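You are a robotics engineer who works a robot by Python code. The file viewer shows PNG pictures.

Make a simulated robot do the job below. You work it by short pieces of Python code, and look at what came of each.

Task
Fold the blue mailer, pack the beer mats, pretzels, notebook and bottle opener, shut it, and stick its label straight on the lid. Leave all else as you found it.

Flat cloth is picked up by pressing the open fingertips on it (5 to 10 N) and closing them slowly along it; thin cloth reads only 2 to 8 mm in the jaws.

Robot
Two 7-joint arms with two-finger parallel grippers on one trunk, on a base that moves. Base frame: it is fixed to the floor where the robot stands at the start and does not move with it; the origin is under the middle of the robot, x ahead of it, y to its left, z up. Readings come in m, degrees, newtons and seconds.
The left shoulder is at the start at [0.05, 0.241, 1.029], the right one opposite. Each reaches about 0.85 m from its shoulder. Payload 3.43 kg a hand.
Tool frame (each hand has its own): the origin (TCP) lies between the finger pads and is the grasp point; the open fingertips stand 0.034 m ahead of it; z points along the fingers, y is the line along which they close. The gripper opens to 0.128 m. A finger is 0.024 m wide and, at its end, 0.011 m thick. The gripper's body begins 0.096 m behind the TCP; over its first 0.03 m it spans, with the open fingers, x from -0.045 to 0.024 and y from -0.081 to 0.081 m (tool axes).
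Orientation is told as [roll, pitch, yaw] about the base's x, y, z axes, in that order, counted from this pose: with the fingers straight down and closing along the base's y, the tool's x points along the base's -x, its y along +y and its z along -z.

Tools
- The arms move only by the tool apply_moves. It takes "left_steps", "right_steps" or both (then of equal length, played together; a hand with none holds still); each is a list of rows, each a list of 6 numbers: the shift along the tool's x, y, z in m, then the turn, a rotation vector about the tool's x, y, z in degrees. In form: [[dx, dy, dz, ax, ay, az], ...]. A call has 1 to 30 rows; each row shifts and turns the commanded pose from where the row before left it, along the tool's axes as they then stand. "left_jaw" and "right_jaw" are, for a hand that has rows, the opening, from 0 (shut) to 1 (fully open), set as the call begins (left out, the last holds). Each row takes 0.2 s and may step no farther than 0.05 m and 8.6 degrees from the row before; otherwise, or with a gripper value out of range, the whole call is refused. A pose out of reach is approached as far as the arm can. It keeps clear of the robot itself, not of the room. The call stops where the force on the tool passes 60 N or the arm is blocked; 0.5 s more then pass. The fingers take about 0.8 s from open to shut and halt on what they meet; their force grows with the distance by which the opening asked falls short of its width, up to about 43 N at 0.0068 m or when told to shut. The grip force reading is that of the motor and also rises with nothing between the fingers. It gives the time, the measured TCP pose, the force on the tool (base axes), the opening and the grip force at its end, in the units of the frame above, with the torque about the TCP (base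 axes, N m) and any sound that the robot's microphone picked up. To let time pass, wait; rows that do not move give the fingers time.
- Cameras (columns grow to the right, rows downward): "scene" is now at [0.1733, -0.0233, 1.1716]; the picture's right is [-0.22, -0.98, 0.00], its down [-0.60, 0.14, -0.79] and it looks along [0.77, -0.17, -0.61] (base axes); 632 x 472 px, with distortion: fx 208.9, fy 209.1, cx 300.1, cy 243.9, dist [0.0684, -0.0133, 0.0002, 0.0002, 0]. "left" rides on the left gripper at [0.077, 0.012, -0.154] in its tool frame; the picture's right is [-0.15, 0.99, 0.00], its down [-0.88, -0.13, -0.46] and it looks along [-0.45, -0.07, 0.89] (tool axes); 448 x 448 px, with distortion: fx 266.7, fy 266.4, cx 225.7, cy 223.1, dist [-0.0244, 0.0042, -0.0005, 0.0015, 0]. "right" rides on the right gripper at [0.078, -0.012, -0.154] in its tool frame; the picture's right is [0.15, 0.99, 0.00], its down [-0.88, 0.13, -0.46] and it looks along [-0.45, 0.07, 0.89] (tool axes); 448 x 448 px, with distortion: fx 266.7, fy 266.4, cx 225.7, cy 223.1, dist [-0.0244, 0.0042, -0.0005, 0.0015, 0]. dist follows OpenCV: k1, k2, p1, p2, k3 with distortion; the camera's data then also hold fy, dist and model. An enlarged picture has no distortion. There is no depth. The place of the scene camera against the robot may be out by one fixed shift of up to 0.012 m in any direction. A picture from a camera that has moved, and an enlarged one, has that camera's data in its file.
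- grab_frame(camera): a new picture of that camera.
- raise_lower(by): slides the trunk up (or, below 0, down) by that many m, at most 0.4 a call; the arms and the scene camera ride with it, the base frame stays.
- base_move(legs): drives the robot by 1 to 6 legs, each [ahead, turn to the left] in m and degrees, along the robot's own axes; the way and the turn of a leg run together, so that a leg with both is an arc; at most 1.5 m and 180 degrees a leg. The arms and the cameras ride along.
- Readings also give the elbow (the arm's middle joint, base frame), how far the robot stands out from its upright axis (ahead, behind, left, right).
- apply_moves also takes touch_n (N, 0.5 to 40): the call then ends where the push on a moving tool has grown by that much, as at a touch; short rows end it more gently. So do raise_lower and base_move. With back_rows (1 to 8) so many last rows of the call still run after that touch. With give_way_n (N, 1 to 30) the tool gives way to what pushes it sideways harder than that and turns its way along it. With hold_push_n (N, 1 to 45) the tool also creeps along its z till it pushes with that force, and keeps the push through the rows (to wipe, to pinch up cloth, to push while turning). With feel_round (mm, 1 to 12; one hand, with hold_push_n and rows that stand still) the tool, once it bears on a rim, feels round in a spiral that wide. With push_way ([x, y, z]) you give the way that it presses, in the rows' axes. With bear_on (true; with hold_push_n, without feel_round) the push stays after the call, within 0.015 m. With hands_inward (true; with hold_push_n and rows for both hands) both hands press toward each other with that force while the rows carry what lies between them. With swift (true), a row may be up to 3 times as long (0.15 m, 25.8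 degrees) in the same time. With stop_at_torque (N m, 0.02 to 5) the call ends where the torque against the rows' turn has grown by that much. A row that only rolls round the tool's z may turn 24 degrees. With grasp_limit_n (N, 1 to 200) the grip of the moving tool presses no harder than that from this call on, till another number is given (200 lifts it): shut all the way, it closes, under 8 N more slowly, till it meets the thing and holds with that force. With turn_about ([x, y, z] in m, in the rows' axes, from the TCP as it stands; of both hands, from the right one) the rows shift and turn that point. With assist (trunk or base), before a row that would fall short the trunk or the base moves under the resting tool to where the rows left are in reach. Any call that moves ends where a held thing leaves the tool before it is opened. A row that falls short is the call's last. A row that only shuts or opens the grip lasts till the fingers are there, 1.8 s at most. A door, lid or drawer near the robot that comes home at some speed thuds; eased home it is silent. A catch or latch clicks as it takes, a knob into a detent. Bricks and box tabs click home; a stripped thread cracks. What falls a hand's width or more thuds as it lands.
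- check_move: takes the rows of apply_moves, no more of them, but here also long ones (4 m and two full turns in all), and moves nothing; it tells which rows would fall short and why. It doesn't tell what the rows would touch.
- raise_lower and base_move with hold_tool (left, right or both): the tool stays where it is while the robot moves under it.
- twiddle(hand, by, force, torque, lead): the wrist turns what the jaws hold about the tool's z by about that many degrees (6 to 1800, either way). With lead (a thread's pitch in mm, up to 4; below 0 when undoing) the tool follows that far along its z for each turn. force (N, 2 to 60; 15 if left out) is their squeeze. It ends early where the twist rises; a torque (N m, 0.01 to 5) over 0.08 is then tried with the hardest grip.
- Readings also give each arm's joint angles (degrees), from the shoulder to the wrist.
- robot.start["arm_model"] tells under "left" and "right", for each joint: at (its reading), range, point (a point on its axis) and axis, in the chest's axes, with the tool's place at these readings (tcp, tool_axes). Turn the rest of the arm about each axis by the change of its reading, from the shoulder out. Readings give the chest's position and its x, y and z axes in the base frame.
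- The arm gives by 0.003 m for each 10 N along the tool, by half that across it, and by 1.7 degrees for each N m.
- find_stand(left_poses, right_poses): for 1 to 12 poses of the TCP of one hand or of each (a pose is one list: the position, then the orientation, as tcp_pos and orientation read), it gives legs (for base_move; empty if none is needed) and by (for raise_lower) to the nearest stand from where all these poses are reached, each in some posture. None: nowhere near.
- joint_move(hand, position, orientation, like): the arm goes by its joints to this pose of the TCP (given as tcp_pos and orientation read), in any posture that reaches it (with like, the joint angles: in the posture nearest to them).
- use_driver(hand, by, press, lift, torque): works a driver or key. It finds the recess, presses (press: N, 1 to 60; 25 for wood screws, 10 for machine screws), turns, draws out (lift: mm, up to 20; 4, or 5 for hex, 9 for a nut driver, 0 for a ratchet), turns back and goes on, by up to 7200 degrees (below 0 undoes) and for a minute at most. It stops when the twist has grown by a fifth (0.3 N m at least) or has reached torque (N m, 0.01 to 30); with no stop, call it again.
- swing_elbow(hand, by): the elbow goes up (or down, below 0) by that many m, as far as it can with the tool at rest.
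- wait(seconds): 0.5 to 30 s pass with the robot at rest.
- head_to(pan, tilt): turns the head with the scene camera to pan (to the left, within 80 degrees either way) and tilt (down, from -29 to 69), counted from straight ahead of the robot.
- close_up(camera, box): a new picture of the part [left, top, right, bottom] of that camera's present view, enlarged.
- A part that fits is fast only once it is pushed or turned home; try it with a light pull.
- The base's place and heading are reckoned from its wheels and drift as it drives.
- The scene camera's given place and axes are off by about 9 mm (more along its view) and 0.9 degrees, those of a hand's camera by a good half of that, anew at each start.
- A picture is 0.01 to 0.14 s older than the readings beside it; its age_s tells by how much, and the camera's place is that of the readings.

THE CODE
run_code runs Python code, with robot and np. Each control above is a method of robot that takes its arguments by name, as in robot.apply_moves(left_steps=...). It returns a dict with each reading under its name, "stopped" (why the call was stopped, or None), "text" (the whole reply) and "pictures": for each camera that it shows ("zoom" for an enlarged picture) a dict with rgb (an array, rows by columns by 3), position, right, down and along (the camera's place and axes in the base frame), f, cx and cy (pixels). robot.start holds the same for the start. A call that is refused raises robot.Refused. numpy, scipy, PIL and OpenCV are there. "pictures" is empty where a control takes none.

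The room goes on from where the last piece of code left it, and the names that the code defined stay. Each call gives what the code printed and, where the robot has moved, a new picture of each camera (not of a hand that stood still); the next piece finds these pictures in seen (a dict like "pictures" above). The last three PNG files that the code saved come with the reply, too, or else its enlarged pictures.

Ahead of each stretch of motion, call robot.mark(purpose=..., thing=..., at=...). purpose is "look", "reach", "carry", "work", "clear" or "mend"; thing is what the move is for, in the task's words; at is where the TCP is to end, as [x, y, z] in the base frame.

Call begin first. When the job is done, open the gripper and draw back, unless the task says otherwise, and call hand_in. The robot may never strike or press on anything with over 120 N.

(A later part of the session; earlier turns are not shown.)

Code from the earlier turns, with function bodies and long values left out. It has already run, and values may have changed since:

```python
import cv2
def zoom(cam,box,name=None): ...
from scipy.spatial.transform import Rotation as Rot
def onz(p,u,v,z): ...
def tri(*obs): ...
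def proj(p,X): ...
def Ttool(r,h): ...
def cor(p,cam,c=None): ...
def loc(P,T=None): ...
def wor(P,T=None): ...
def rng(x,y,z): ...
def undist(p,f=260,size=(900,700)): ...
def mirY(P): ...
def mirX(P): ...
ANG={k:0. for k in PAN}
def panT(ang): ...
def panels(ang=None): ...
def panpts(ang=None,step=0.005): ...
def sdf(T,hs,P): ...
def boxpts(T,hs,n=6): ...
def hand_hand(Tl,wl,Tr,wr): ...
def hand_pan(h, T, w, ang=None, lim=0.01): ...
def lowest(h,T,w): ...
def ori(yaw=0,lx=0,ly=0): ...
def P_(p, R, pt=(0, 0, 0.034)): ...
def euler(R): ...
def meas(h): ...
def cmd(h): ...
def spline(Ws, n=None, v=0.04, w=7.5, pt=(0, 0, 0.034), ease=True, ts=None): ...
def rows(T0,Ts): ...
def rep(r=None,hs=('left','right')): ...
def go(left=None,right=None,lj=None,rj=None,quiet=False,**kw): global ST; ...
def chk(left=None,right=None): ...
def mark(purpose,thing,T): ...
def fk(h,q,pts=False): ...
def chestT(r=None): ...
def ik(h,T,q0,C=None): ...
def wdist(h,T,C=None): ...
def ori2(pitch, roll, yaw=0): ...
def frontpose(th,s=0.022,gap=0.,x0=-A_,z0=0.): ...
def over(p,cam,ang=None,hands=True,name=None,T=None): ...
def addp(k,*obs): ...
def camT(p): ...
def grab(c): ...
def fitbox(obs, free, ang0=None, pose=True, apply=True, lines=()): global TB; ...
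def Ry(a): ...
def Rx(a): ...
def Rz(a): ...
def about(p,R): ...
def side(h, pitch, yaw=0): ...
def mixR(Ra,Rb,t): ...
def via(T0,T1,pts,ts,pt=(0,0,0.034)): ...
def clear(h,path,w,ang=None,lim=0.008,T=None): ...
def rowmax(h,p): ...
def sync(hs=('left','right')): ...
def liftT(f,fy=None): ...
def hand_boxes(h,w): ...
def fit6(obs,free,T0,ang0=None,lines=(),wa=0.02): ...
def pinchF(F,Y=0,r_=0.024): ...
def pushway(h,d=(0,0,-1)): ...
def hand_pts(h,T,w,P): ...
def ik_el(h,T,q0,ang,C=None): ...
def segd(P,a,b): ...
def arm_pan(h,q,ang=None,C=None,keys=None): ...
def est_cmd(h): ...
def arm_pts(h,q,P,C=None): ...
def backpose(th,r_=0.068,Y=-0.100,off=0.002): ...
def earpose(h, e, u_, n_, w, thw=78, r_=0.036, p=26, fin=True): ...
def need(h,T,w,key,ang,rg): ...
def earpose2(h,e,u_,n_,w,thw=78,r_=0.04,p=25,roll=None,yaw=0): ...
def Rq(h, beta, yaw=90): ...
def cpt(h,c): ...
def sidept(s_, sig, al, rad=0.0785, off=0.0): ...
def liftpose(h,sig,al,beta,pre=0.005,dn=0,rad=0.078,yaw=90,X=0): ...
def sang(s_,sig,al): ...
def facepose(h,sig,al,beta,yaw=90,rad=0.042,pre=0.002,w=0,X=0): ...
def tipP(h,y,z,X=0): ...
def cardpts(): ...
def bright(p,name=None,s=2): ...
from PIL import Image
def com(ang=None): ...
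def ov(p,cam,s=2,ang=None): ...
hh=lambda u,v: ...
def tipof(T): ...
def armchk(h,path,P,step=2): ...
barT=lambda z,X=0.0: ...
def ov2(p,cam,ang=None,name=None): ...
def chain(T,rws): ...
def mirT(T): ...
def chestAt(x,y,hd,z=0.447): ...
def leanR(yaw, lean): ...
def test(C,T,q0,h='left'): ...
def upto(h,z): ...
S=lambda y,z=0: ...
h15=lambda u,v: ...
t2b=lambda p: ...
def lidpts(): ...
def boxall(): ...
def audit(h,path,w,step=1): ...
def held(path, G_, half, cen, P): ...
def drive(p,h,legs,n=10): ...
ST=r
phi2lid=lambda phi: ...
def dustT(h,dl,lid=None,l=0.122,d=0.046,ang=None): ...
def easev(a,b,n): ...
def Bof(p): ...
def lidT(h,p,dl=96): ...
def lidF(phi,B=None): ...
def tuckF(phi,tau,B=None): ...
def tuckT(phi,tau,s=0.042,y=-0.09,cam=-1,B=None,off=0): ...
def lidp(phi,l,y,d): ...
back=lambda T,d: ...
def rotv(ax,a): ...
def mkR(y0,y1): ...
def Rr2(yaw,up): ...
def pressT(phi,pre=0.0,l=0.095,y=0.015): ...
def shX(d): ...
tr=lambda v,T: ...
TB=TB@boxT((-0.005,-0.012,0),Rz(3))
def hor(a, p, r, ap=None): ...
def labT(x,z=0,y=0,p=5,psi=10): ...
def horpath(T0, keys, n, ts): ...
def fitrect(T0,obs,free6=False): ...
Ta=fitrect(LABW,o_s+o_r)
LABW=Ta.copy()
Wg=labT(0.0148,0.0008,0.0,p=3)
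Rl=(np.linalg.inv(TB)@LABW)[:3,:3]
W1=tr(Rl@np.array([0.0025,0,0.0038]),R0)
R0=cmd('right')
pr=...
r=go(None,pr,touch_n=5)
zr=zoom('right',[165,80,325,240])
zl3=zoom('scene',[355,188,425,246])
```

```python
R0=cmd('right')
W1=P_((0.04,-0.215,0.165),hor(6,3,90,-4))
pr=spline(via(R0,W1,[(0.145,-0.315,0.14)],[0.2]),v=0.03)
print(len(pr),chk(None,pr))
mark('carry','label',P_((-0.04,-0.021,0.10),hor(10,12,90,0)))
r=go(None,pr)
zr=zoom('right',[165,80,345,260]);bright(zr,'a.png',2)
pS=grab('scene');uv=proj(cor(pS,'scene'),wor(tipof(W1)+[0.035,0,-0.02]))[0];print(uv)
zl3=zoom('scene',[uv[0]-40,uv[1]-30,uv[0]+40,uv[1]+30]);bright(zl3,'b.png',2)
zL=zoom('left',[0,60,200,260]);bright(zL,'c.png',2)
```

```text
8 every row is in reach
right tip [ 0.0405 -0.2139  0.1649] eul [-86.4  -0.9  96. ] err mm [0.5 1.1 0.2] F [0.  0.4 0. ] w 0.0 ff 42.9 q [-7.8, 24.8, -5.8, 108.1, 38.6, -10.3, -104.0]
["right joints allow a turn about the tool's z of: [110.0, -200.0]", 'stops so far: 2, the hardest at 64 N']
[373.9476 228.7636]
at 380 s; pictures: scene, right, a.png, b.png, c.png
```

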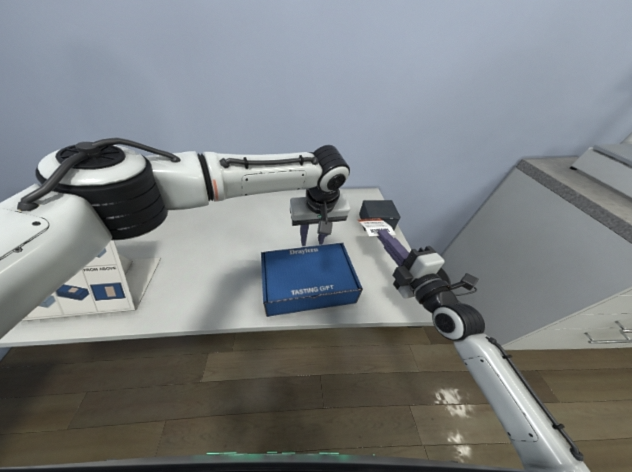

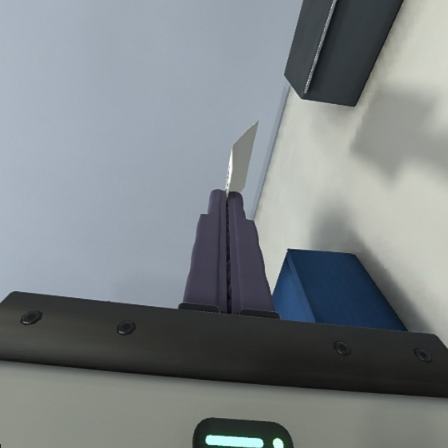

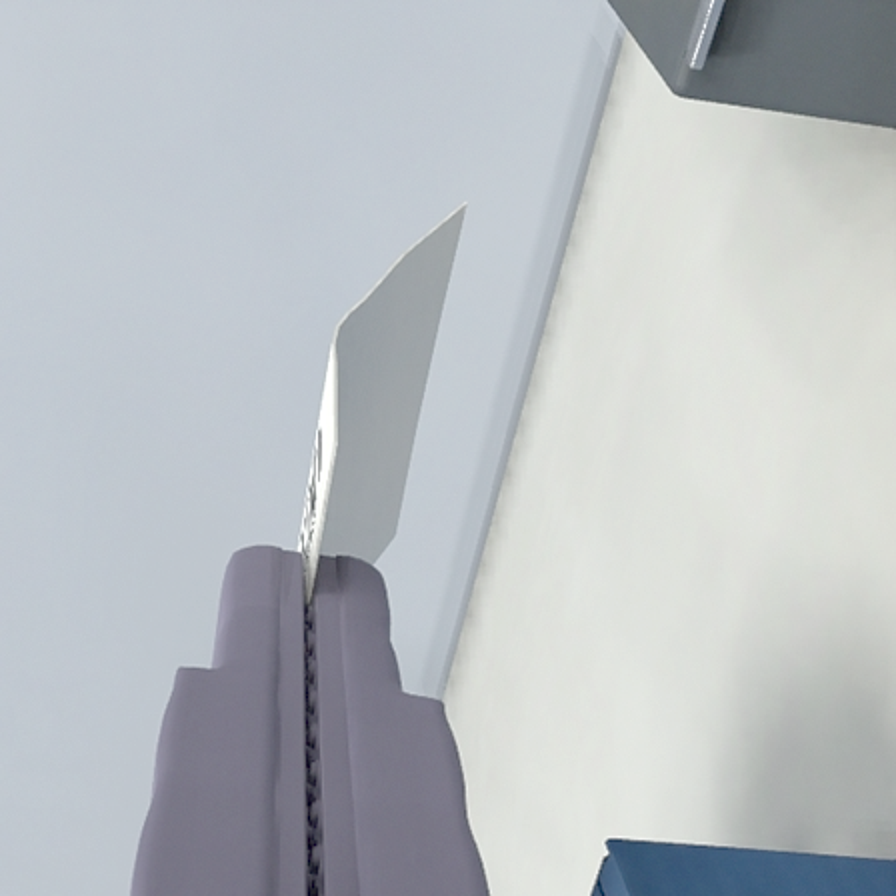

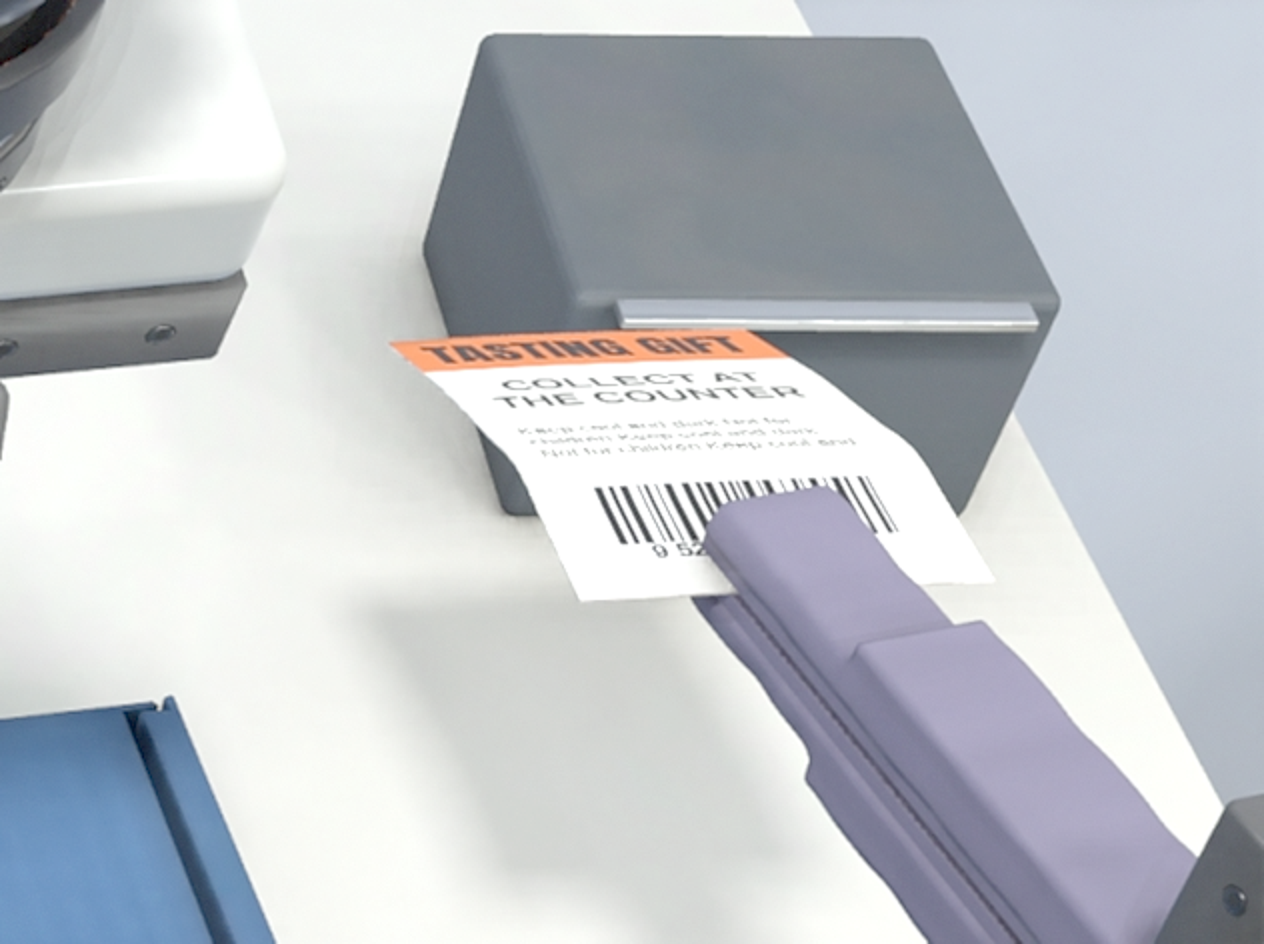

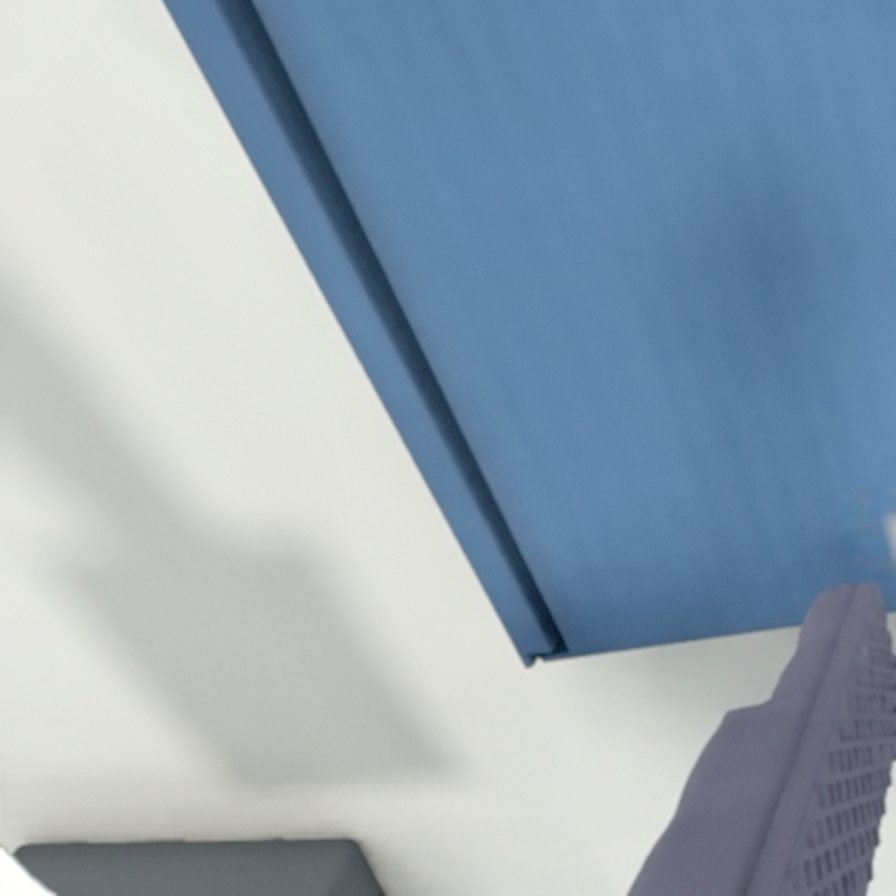

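```python
qs=cor(zl3,'scene');qr=cor(zr,'right');Tm=Ttool(ST,'right')
Tlab0=TB@P_(tipof(meas('right')),np.eye(3),(0,0,0))
pts={}
for k,a,b in (('FL',(389,343),(397,532)),('FR',(749,329),(467,203)),('NR',(996,582),(338,443)),('H1R',(910,444),(336,333))):
    X,e=tri((qs,*hh(*a)),(qr,*hh(*b)));pts[k]=X;print(k,np.round(loc(X,Tlab0),4),e)
pL=grab('left');zL=zoom('left',[0,0,448,260]) ;zS=zoom('scene',[235,225,375,330])
zL1=zoom('left',[0,0,224,224]);zL2=zoom('left',[224,0,448,224])
Image.fromarray(cv2.resize(np.hstack([bright(zL1),bright(zL2)]),None,fx=1.5,fy=1.5,interpolation=cv2.INTER_CUBIC)).save('a.png')
bright(zS,'b.png',2)
```

```text
FL [ 0.0953  0.0283 -0.0314] [0.0009, 0.0009]
FR [ 0.0876 -0.0471 -0.0307] [0.0004, 0.0004]
NR [-0.0187 -0.0378  0.0012] [0.0001, 0.0001]
H1R [ 0.0198 -0.0401 -0.0008] [0.0001, 0.0001]
at 380 s; pictures: a.png, b.png
```

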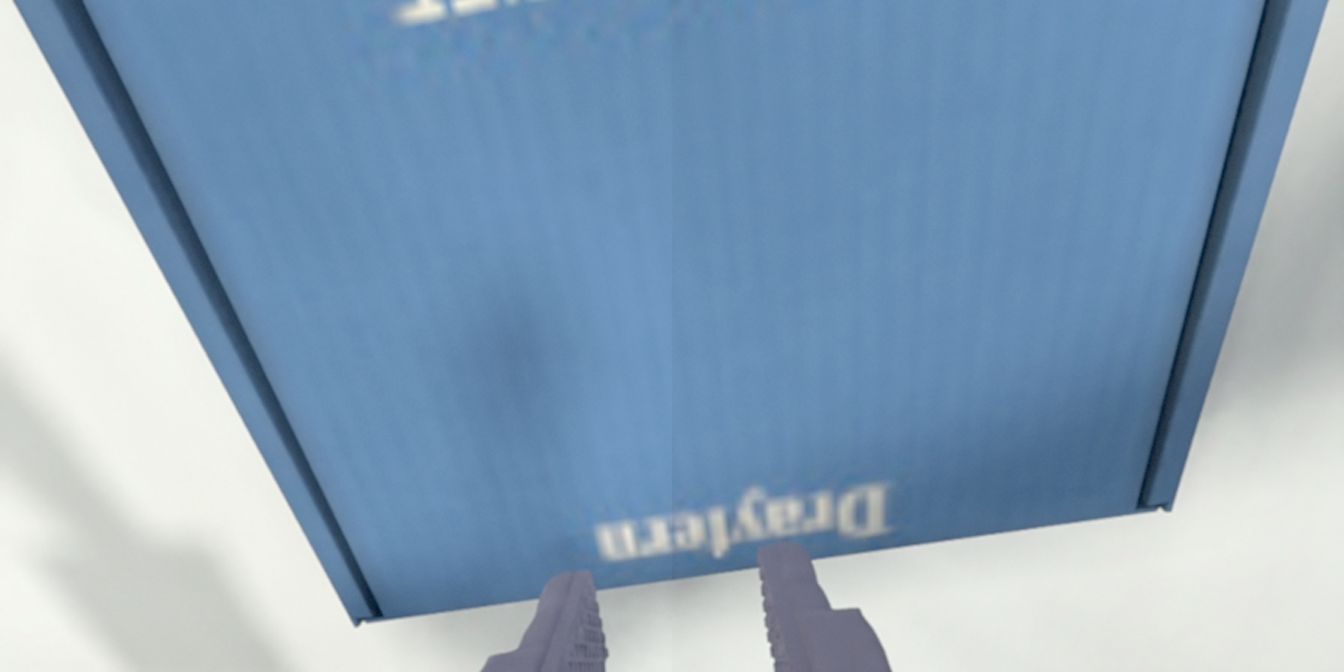

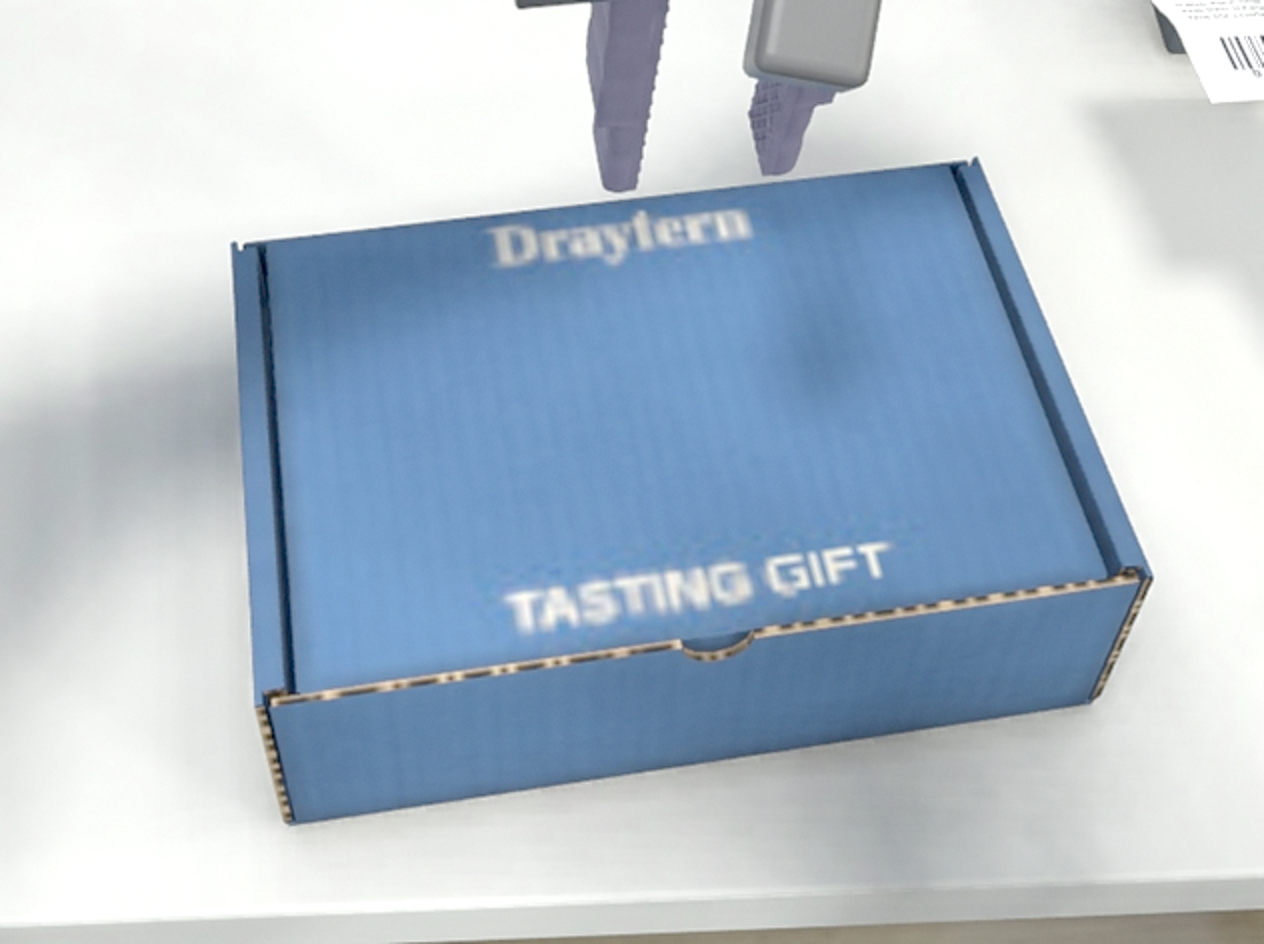

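```python
d=-0.00125
obs=[('scene',zS,*hh(272,706),'F',(-0.169,0.131,d)),('scene',zS,*hh(1138,580),'F',(-0.169,-0.131,d)),
('scene',zS,*hh(291,824),'base',(-0.088,0.132,-0.002)),('scene',zS,*hh(1092,702),'base',(-0.088,-0.132,-0.002)),
('scene',zS,*hh(232,243),'SL',(0.088,0.2175,d)),('scene',zS,*hh(976,158),'SR',(0.088,-0.2175,d)),('scene',zS,*hh(255,707),'SL',(-0.088,0.2175,d)),('scene',zS,*hh(1152,576),'SR',(-0.088,-0.2175,d)),
('left',zL1,*h15(356,626),'SR',(0.088,-0.2175,d)),('left',zL2,*h15(1172-672,510),'SL',(0.088,0.2175,d))]
lines=[('left',zL1,*h15(16,2),'SR',(0.088,-0.2175,d),(-0.088,-0.2175,d)),('left',zL2,*h15(1327-672,2),'SL',(0.088,0.2175,d),(-0.088,0.2175,d))]
T1,a1=fitbox(obs[:8],['F'],apply=False)
T2,a2=fitbox(obs[8:],[],apply=False,lines=lines)
T3,a3=fitbox(obs,['F'],apply=False,lines=lines)
zc=zoom('scene',[78,262,138,307]);bright(zc,'a.png',2)
zc2=zoom('scene',[15,262,95,322]);bright(zc2,'b.png',2)
```

```text
shift [ 0.0013 -0.0001  0.5108] {'F': np.float64(90.0)} res mm [-1.6  0.2  1.9 -0.5  0.6  2.7 -1.3  2.5 -1.5 -1.8  1.4 -2.6 -0.7 -0.3  1.6 -0.7]
shift [ 0.0014 -0.0014  0.2458] {} res mm [-2.3  0.4  1.6  0.4 -1.5  1.9]
shift [ 0.0015 -0.0005  0.3804] {'F': np.float64(89.9)} res mm [-1.4 -0.1  2.2 -0.2  0.8  2.2 -1.   2.6 -0.9 -2.2  2.  -2.6 -0.6 -0.7  1.9 -0.5 -0.9  0.6  3.1 -0.  -0.8  2.6]
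at 380 s; pictures: a.png, b.png
```

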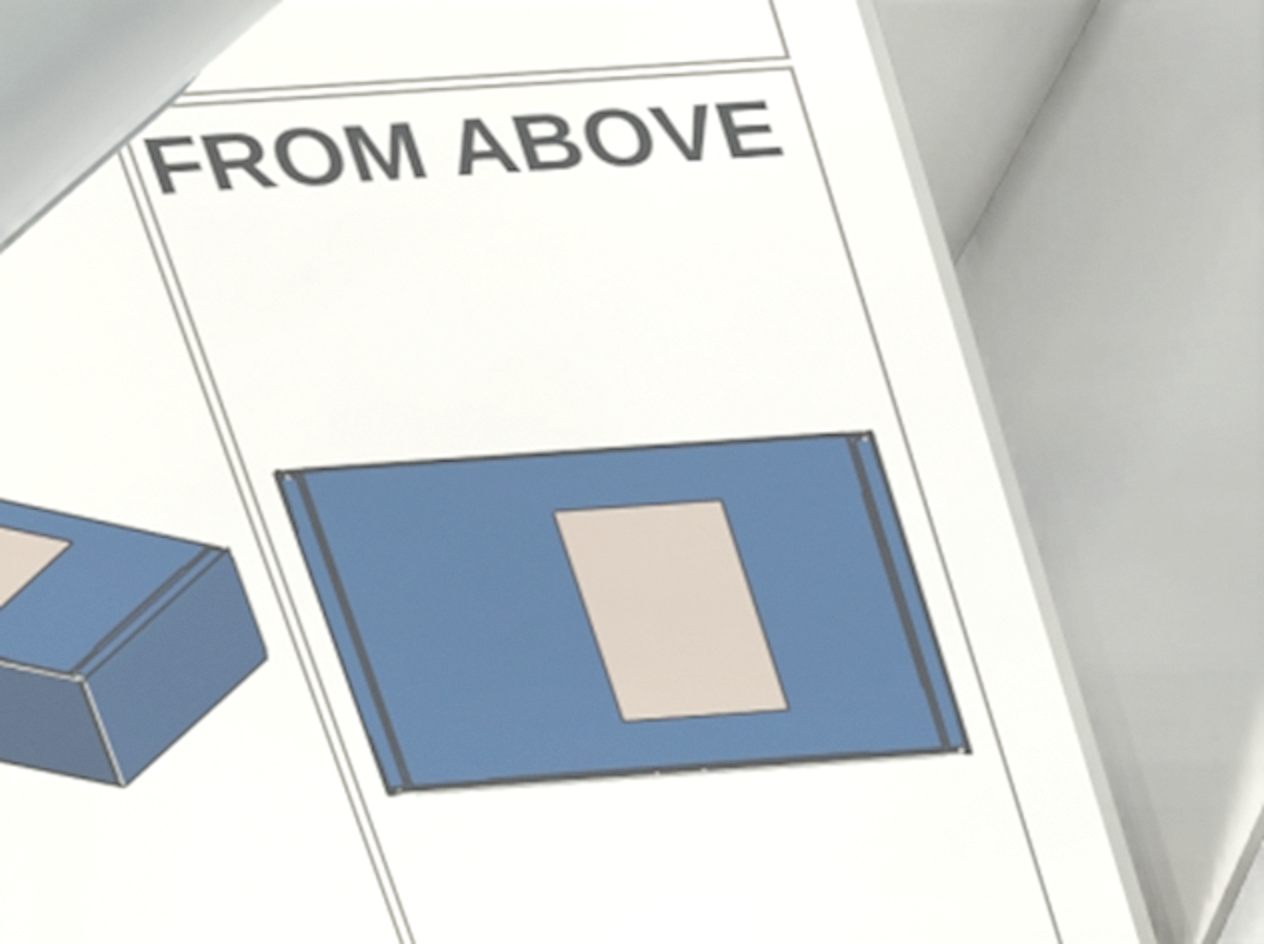

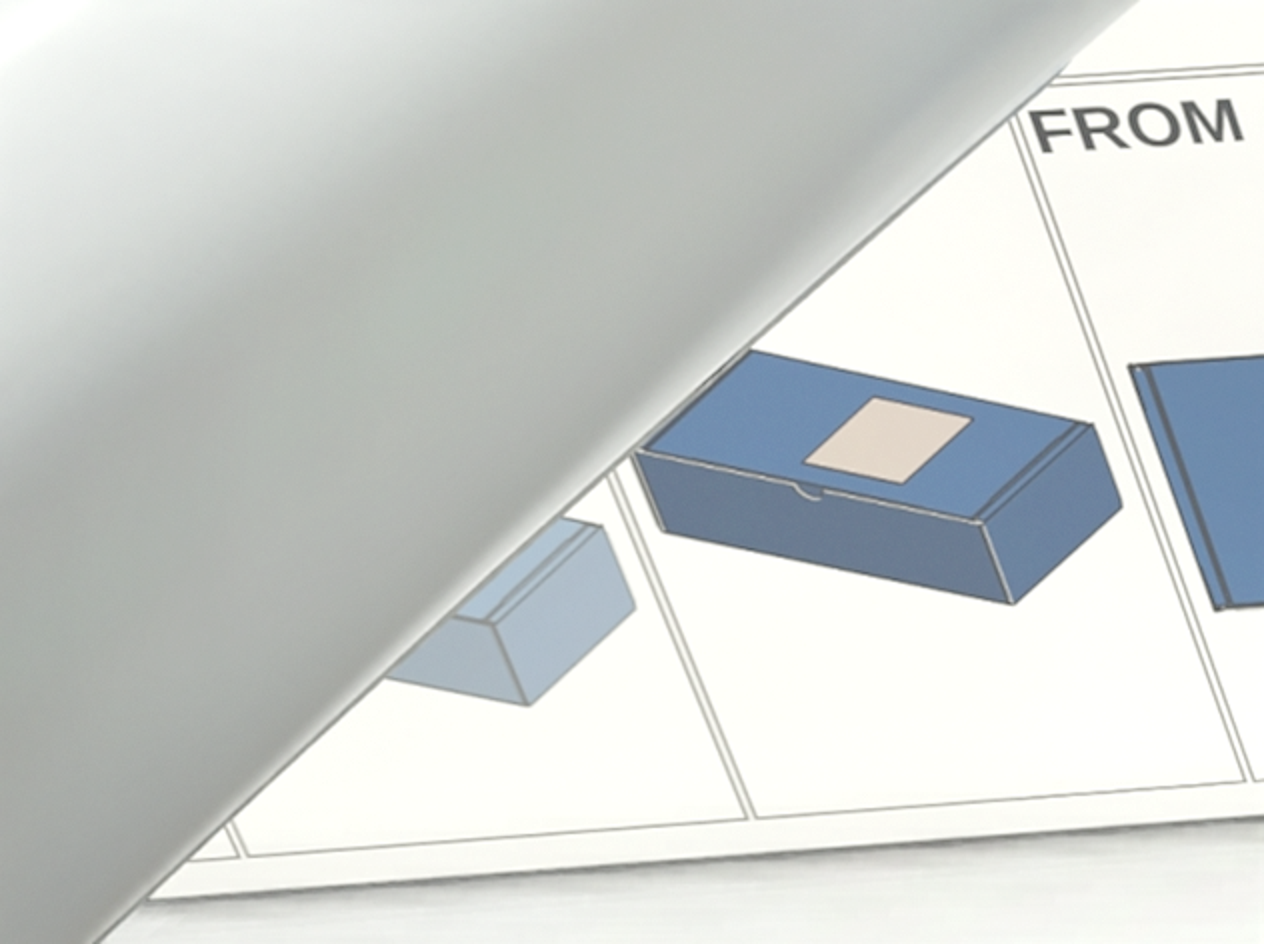

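```python
H=cv2.getPerspectiveTransform(np.float32([(276,471),(872,432),(971,753),(389,795)]),np.float32([(0.088,0.136),(0.088,-0.136),(-0.088,-0.136),(-0.088,0.136)]))
print(cv2.perspectiveTransform(np.float32([[(554,511),(721,500),(789,709),(623,722)]]),H).round(4))
TB=T3;ANG.update(a3)
R0=cmd('right')
Wq=P_((-0.0305,-0.020,0.134),hor(11.2,10,90,0))
pr=spline(via(R0,Wq,[(-0.015,-0.15,0.15),(-0.033,-0.08,0.14)],[0.45,0.85]),v=0.028)
print(len(pr),chk(None,pr),min(hand_hand(cmd('left'),0.04,b,0.0) for b in pr))
for z in (0.096,0.099):print(z,clear('right',[P_((-0.0375,-0.020,z),hor(11.2,10,90,0))],0.0,ANG,0.012))
mark('carry','label',P_((-0.0375,-0.020,0.099),hor(11.2,10,90,0)))
r=go(None,pr)
zS=zoom('scene',[235,225,375,330]);bright(zS,'a.png',2);pL=grab('left');bright(pL,'b.png',2)
zr=zoom('right',[165,80,345,260]);bright(zr,'c.png',2)
```

```text
[[[ 0.0575  0.0185]
  [ 0.0574 -0.0581]
  [-0.0569 -0.0586]
  [-0.0576  0.0189]]]
10 every row is in reach (0.0678, 'tip-', 'tip-')
0.096 {'F': (0.0051, 'fin+', 0), 'Lid': (0.0064, 'tip+', 0), 'T': (0.009, 'fin+', 0)}
0.099 {'F': (0.008, 'fin+', 0), 'Lid': (0.0093, 'tip+', 0), 'T': (0.0119, 'fin+', 0)}
right tip [-0.032  -0.0177  0.1362] eul [-79.9  -2.2 101.3] err mm [-1.5  2.1  2.4] F [ 1.3 -0.3  0.2] w 0.0 ff 42.7 q [-19.6, 8.1, -22.8, 120.7, -8.0, -19.7, -80.0]
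["right joints allow a turn about the tool's z of: [0.0, -210.0]", 'stops so far: 2, the hardest at 64 N']
at 383 s; pictures: scene, right, a.png, b.png, c.png
```

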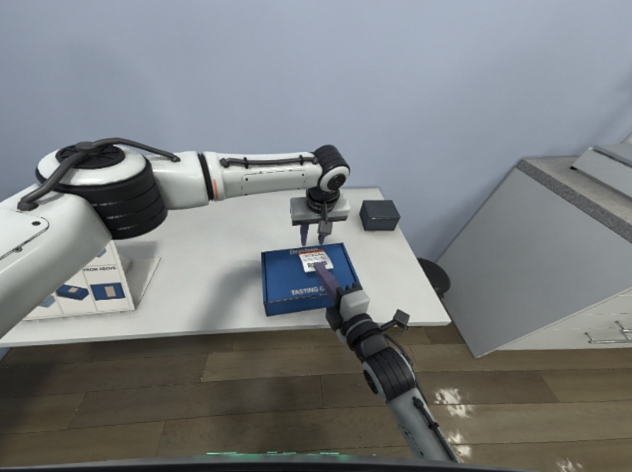

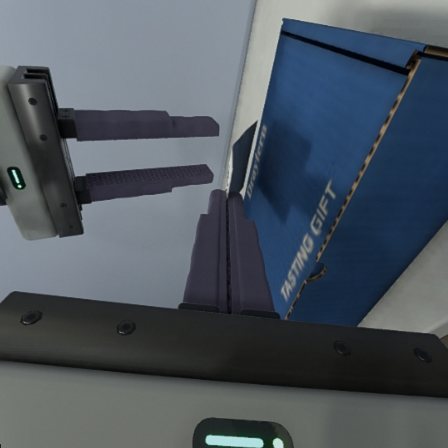

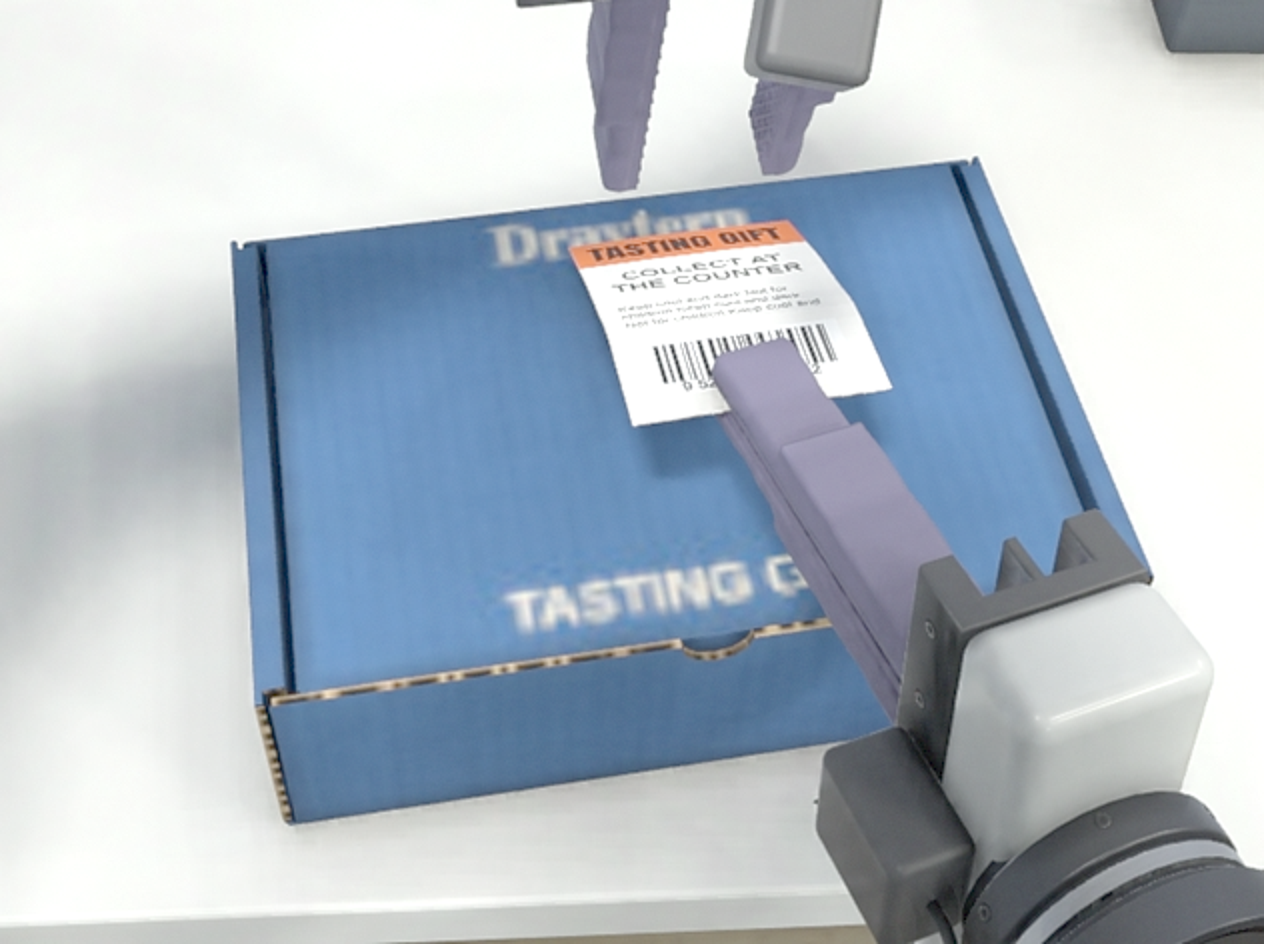

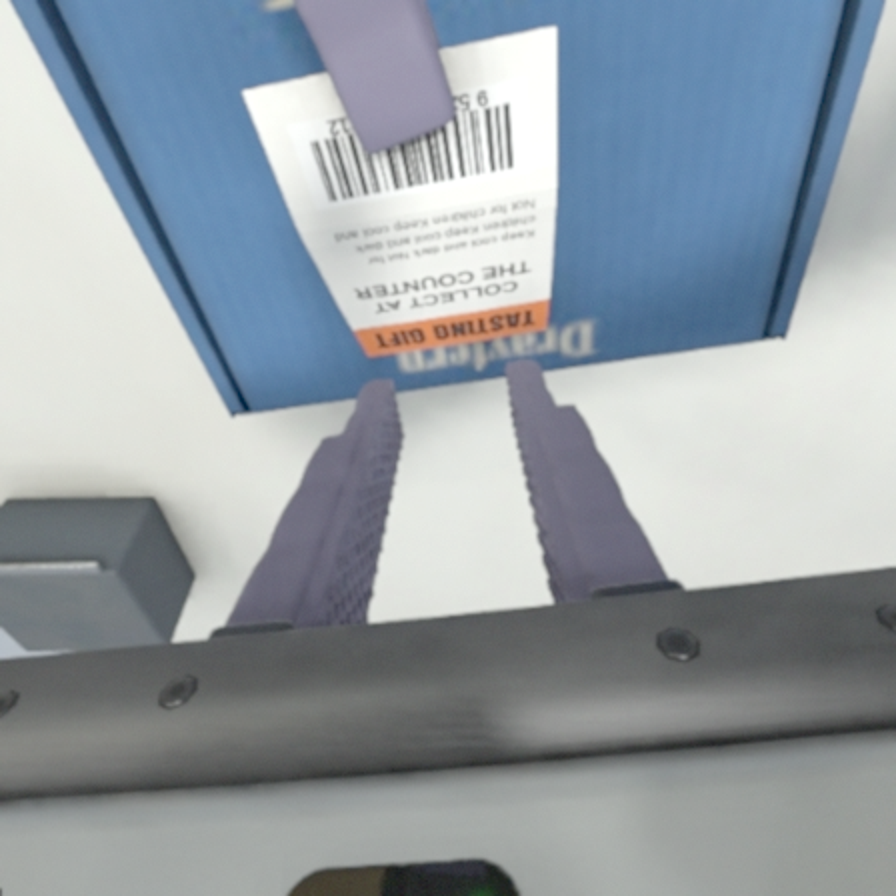

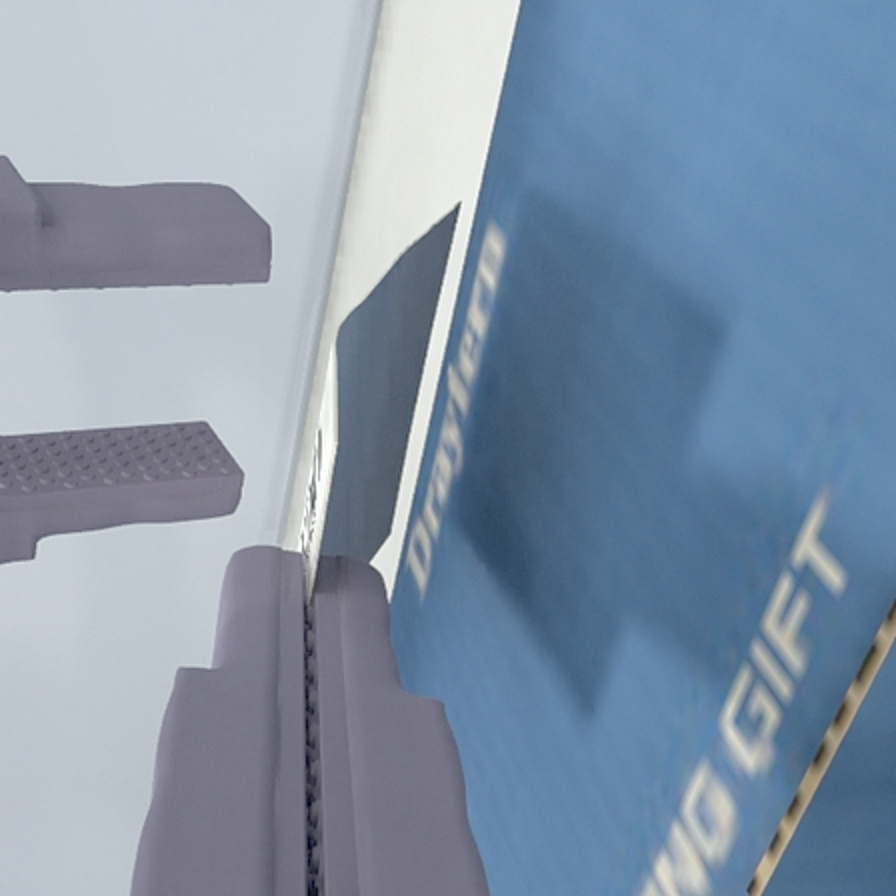

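```python
qs=cor(zS,'scene');ql=cor(pL,'left');qr=cor(zr,'right')
Pn={}
for k,a,b,c in (('FL',(568,246),(547,330),(391,533)),('FR',(789,219),(368,357),(461,201)),('NR',(892,388),(243,91),(338,443)),('NL',(633,426),(557,27),None)):
    o=[(qs,*hh(*a)),(ql,*hh(*b))]+([(qr,*hh(*c))] if c else [])
    X,e=tri(*o);Pn[k]=loc(X);print(k,np.round(loc(X),4),e)
def yawY(a,b):return np.degrees(np.arctan2(-(a[0]-b[0]),a[1]-b[1])).round(2)
for nm,q,cs in (('scene',qs,[(568,246),(789,219),(892,388),(633,426),(262,242),(955,163)]),('left',ql,[(547,330),(368,357),(243,91),(557,27),(766,338),(247,412)])):
    zf=(Pn['FL'][2]+Pn['FR'][2])/2;zn=(Pn['NL'][2]+Pn['NR'][2])/2
    Q=[loc(onz(q,*hh(*c),TB[2,3]+z)) for c,z in zip(cs,(zf,zf,zn,zn,0.0825,0.0825))]
    e=(Q[0]+Q[1]-Q[2]-Q[3])/2
    print(nm,'far edge yaw',yawY(Q[0],Q[1]),'near',yawY(Q[3],Q[2]),'axis',np.degrees(np.arctan2(e[1],e[0])).round(2),'lid back edge',yawY(Q[4],Q[5]),'far mid',((Q[0]+Q[1])/2).round(4),'lid back mid',((Q[4]+Q[5])/2).round(4))
print(Rot.from_matrix(meas('right')[:3,:3]@cmd('right')[:3,:3].T).as_rotvec(degrees=True))
```

```text
FL [0.0591 0.0213 0.0928] [0.0004, 0.0005, 0.0002]
FR [ 0.0589 -0.0557  0.0932] [0.0005, 0.0011, 0.0006]
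NR [-0.046  -0.057   0.1369] [0.0007, 0.0009, 0.0007]
NL [-0.0468  0.0196  0.1363] [0.0002, 0.0002]
scene far edge yaw 0.38 near 1.17 axis 0.86 lid back edge -0.03 far mid [ 0.0587 -0.0169  0.093 ] lid back mid [0.0849 0.     0.0825]
left far edge yaw 0.13 near 0.59 axis 0.76 lid back edge -0.04 far mid [ 0.0595 -0.0179  0.093 ] lid back mid [ 0.0864 -0.0014  0.0825]
[0.2066 0.3329 0.2856]
at 383 s; pictures: none, as the robot has not moved
```

```python
R0=cmd('right');L0=cmd('left')
t0=tipof(R0);print(t0)
Wa=P_(t0+[-0.002,-0.002,-0.008],hor(10.65,10,90,-0.55))
Wb=P_((t0[0]-0.004,t0[1]-0.002,0.0985),hor(10.65,10,90,-0.55))
pr=spline([R0,Wa,Wb],n=8,ts=[0,0.35,1])
eg=(0.012,0,0.034);RL=ori(0,-15,0)
La=P_((0.041,-0.020,0.092),RL,eg)
pl=spline([L0,P_((0.046,-0.020,0.124),RL,eg),La],n=8,ts=[0,0.4,1],pt=eg)
t=chk(pl,pr);print(t)
if t.startswith('every'):
    mark('carry','label',Wb)
    r=go(pl,pr,touch_n=6)
    zS=zoom('scene',[255,225,355,300]);bright(zS,'a.png',2);pL=grab('left');bright(pL,'b.png',2)
    zr=zoom('right',[165,80,345,260]);bright(zr,'c.png',2)
```

```text
[-0.0305 -0.02    0.134 ]
every row is in reach
left tip [ 0.0513 -0.0184  0.0943] eul [  0.3 -14.7  -0.2] err mm [-1.1  1.4 -0.7] F [-0.7  0.2 -0.6] w 0.04 ff 0.0 q [85.1, -4.1, -101.6, 60.3, 76.4, -74.5, 78.0]
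right tip [-0.0362 -0.0211  0.1012] eul [-79.6  -2.5 100.8] err mm [-1.6  0.7  3. ] F [-0.6 -0.3 -0.7] w 0.0 ff 43.5 q [-20.9, 8.1, -22.3, 115.2, -11.6, -13.5, -76.5]
["left joints allow a turn about the tool's z of: [250.0, -110.0]", "right joints allow a turn about the tool's z of: [0.0, -220.0]", 'stops so far: 2, the hardest at 64 N']
at 385 s; pictures: scene, right, left, a.png, b.png, c.png
```

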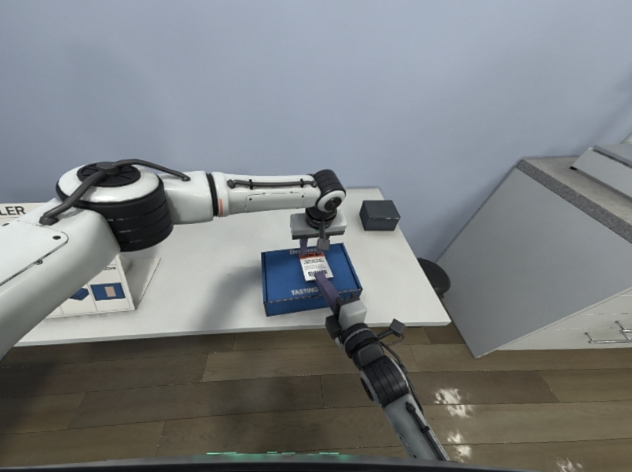

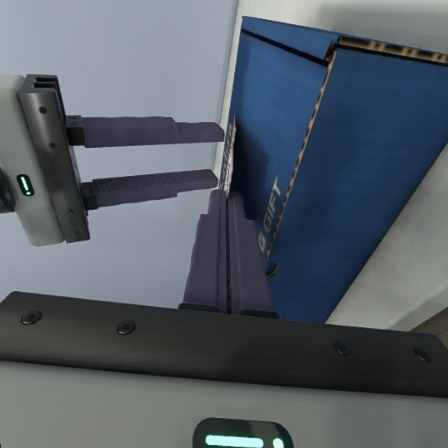

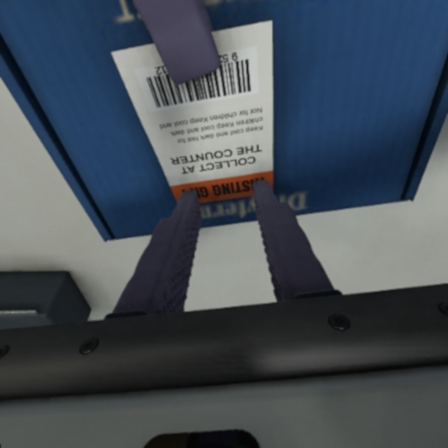

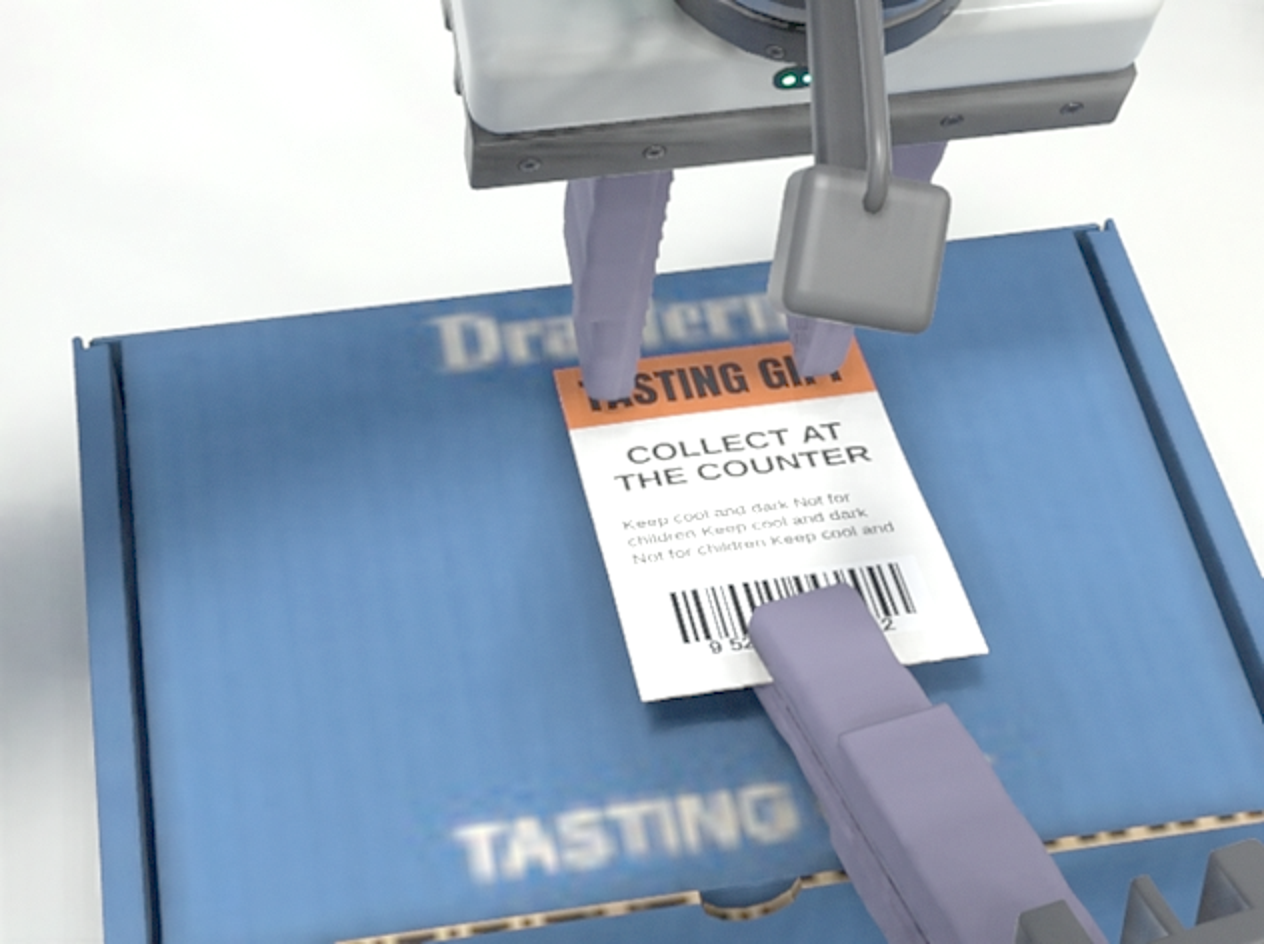

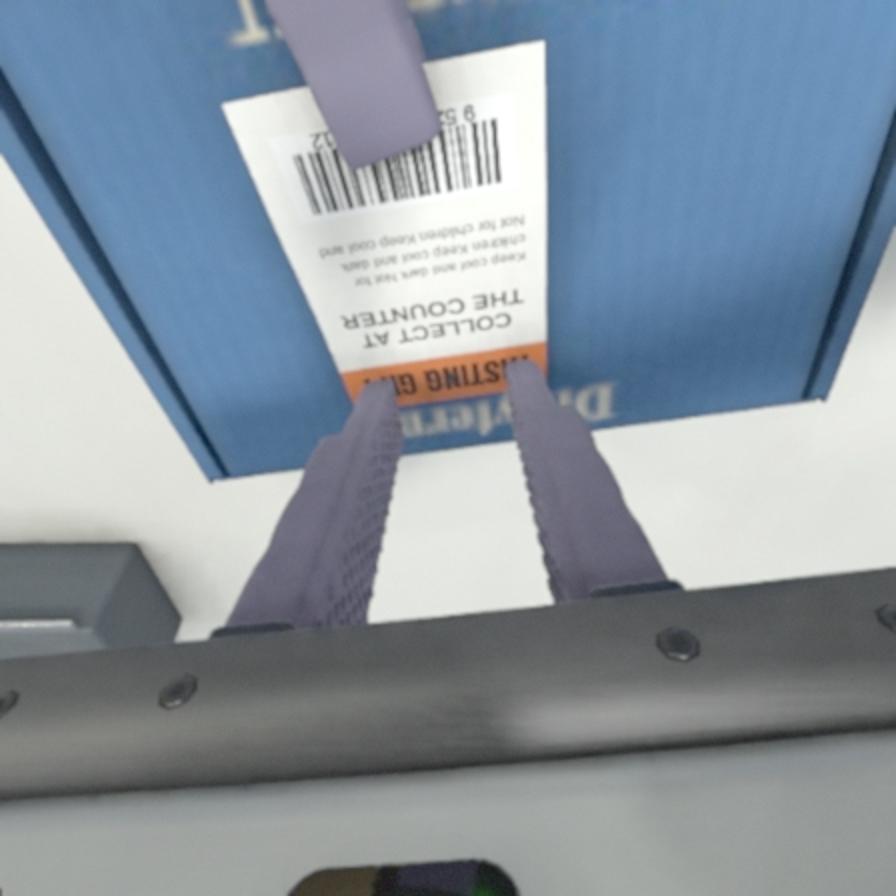

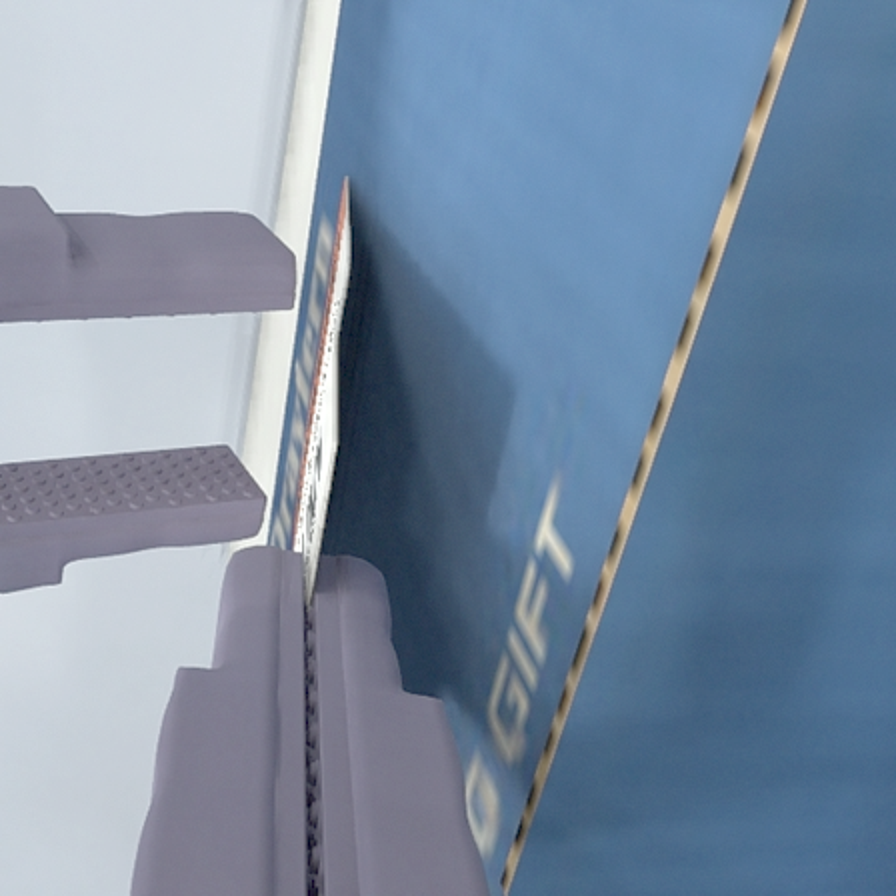

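```python
qs=cor(zS,'scene');ql=cor(pL,'left')
Pn={}
for k,a,b in (('FL',(555,369),(548,388)),('NR',(988,652),(222,103)),('NL',(643,700),(546,41))):
    X,e=tri((qs,*hh(*a)),(ql,*hh(*b)));Pn[k]=loc(X);print(k,np.round(loc(X),4),e)
e=Pn['FL']-Pn['NL'];print('left edge',np.degrees(np.arctan2(e[1],e[0])).round(2),'near edge',yawY(Pn['NL'],Pn['NR']))
if abs(yawY(Pn['NL'],Pn['NR']))<1.2:
    L0=cmd('left')
    pl=[P_((0.0405,-0.021,z),RL,eg) for z in (0.088,0.0845,0.0815,0.079,0.0772,0.0762,0.0762,0.0762)]
    mark('work','label',pl[2])
    r=go(pl,touch_n=16)
    print(wor(eg,meas('left')))
    zS=zoom('scene',[255,225,355,300]);bright(zS,'a.png',2)
    zr=zoom('right',[165,80,345,260]);bright(zr,'c.png',2)
```

```text
FL [0.0615 0.0178 0.08  ] [0.0007, 0.0007]
NR [-0.0517 -0.0587  0.1049] [0.0005, 0.0005]
NL [-0.0516  0.0171  0.1037] [0.0002, 0.0002]
left edge 0.38 near edge -0.11
left tip [ 0.0511 -0.0201  0.0836] eul [  0.2 -14.7  -0.3] err mm [-0.9  0.8  4.4] F [-3.   2.4 10.7] w 0.04 ff 0.1 q [83.6, -4.7, -101.8, 58.9, 75.6, -73.6, 77.5]
['left_mean force: [-4.11, 1.45, 10.49]', 'right_mean force: [2.51, 0.18, -1.47]', "left joints allow a turn about the tool's z of: [250.0, -100.0]", 'stops so far: 2, the hardest at 64 N']
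[ 0.0394 -0.0201  0.0806]
at 387 s; pictures: scene, left, a.png, c.png
```

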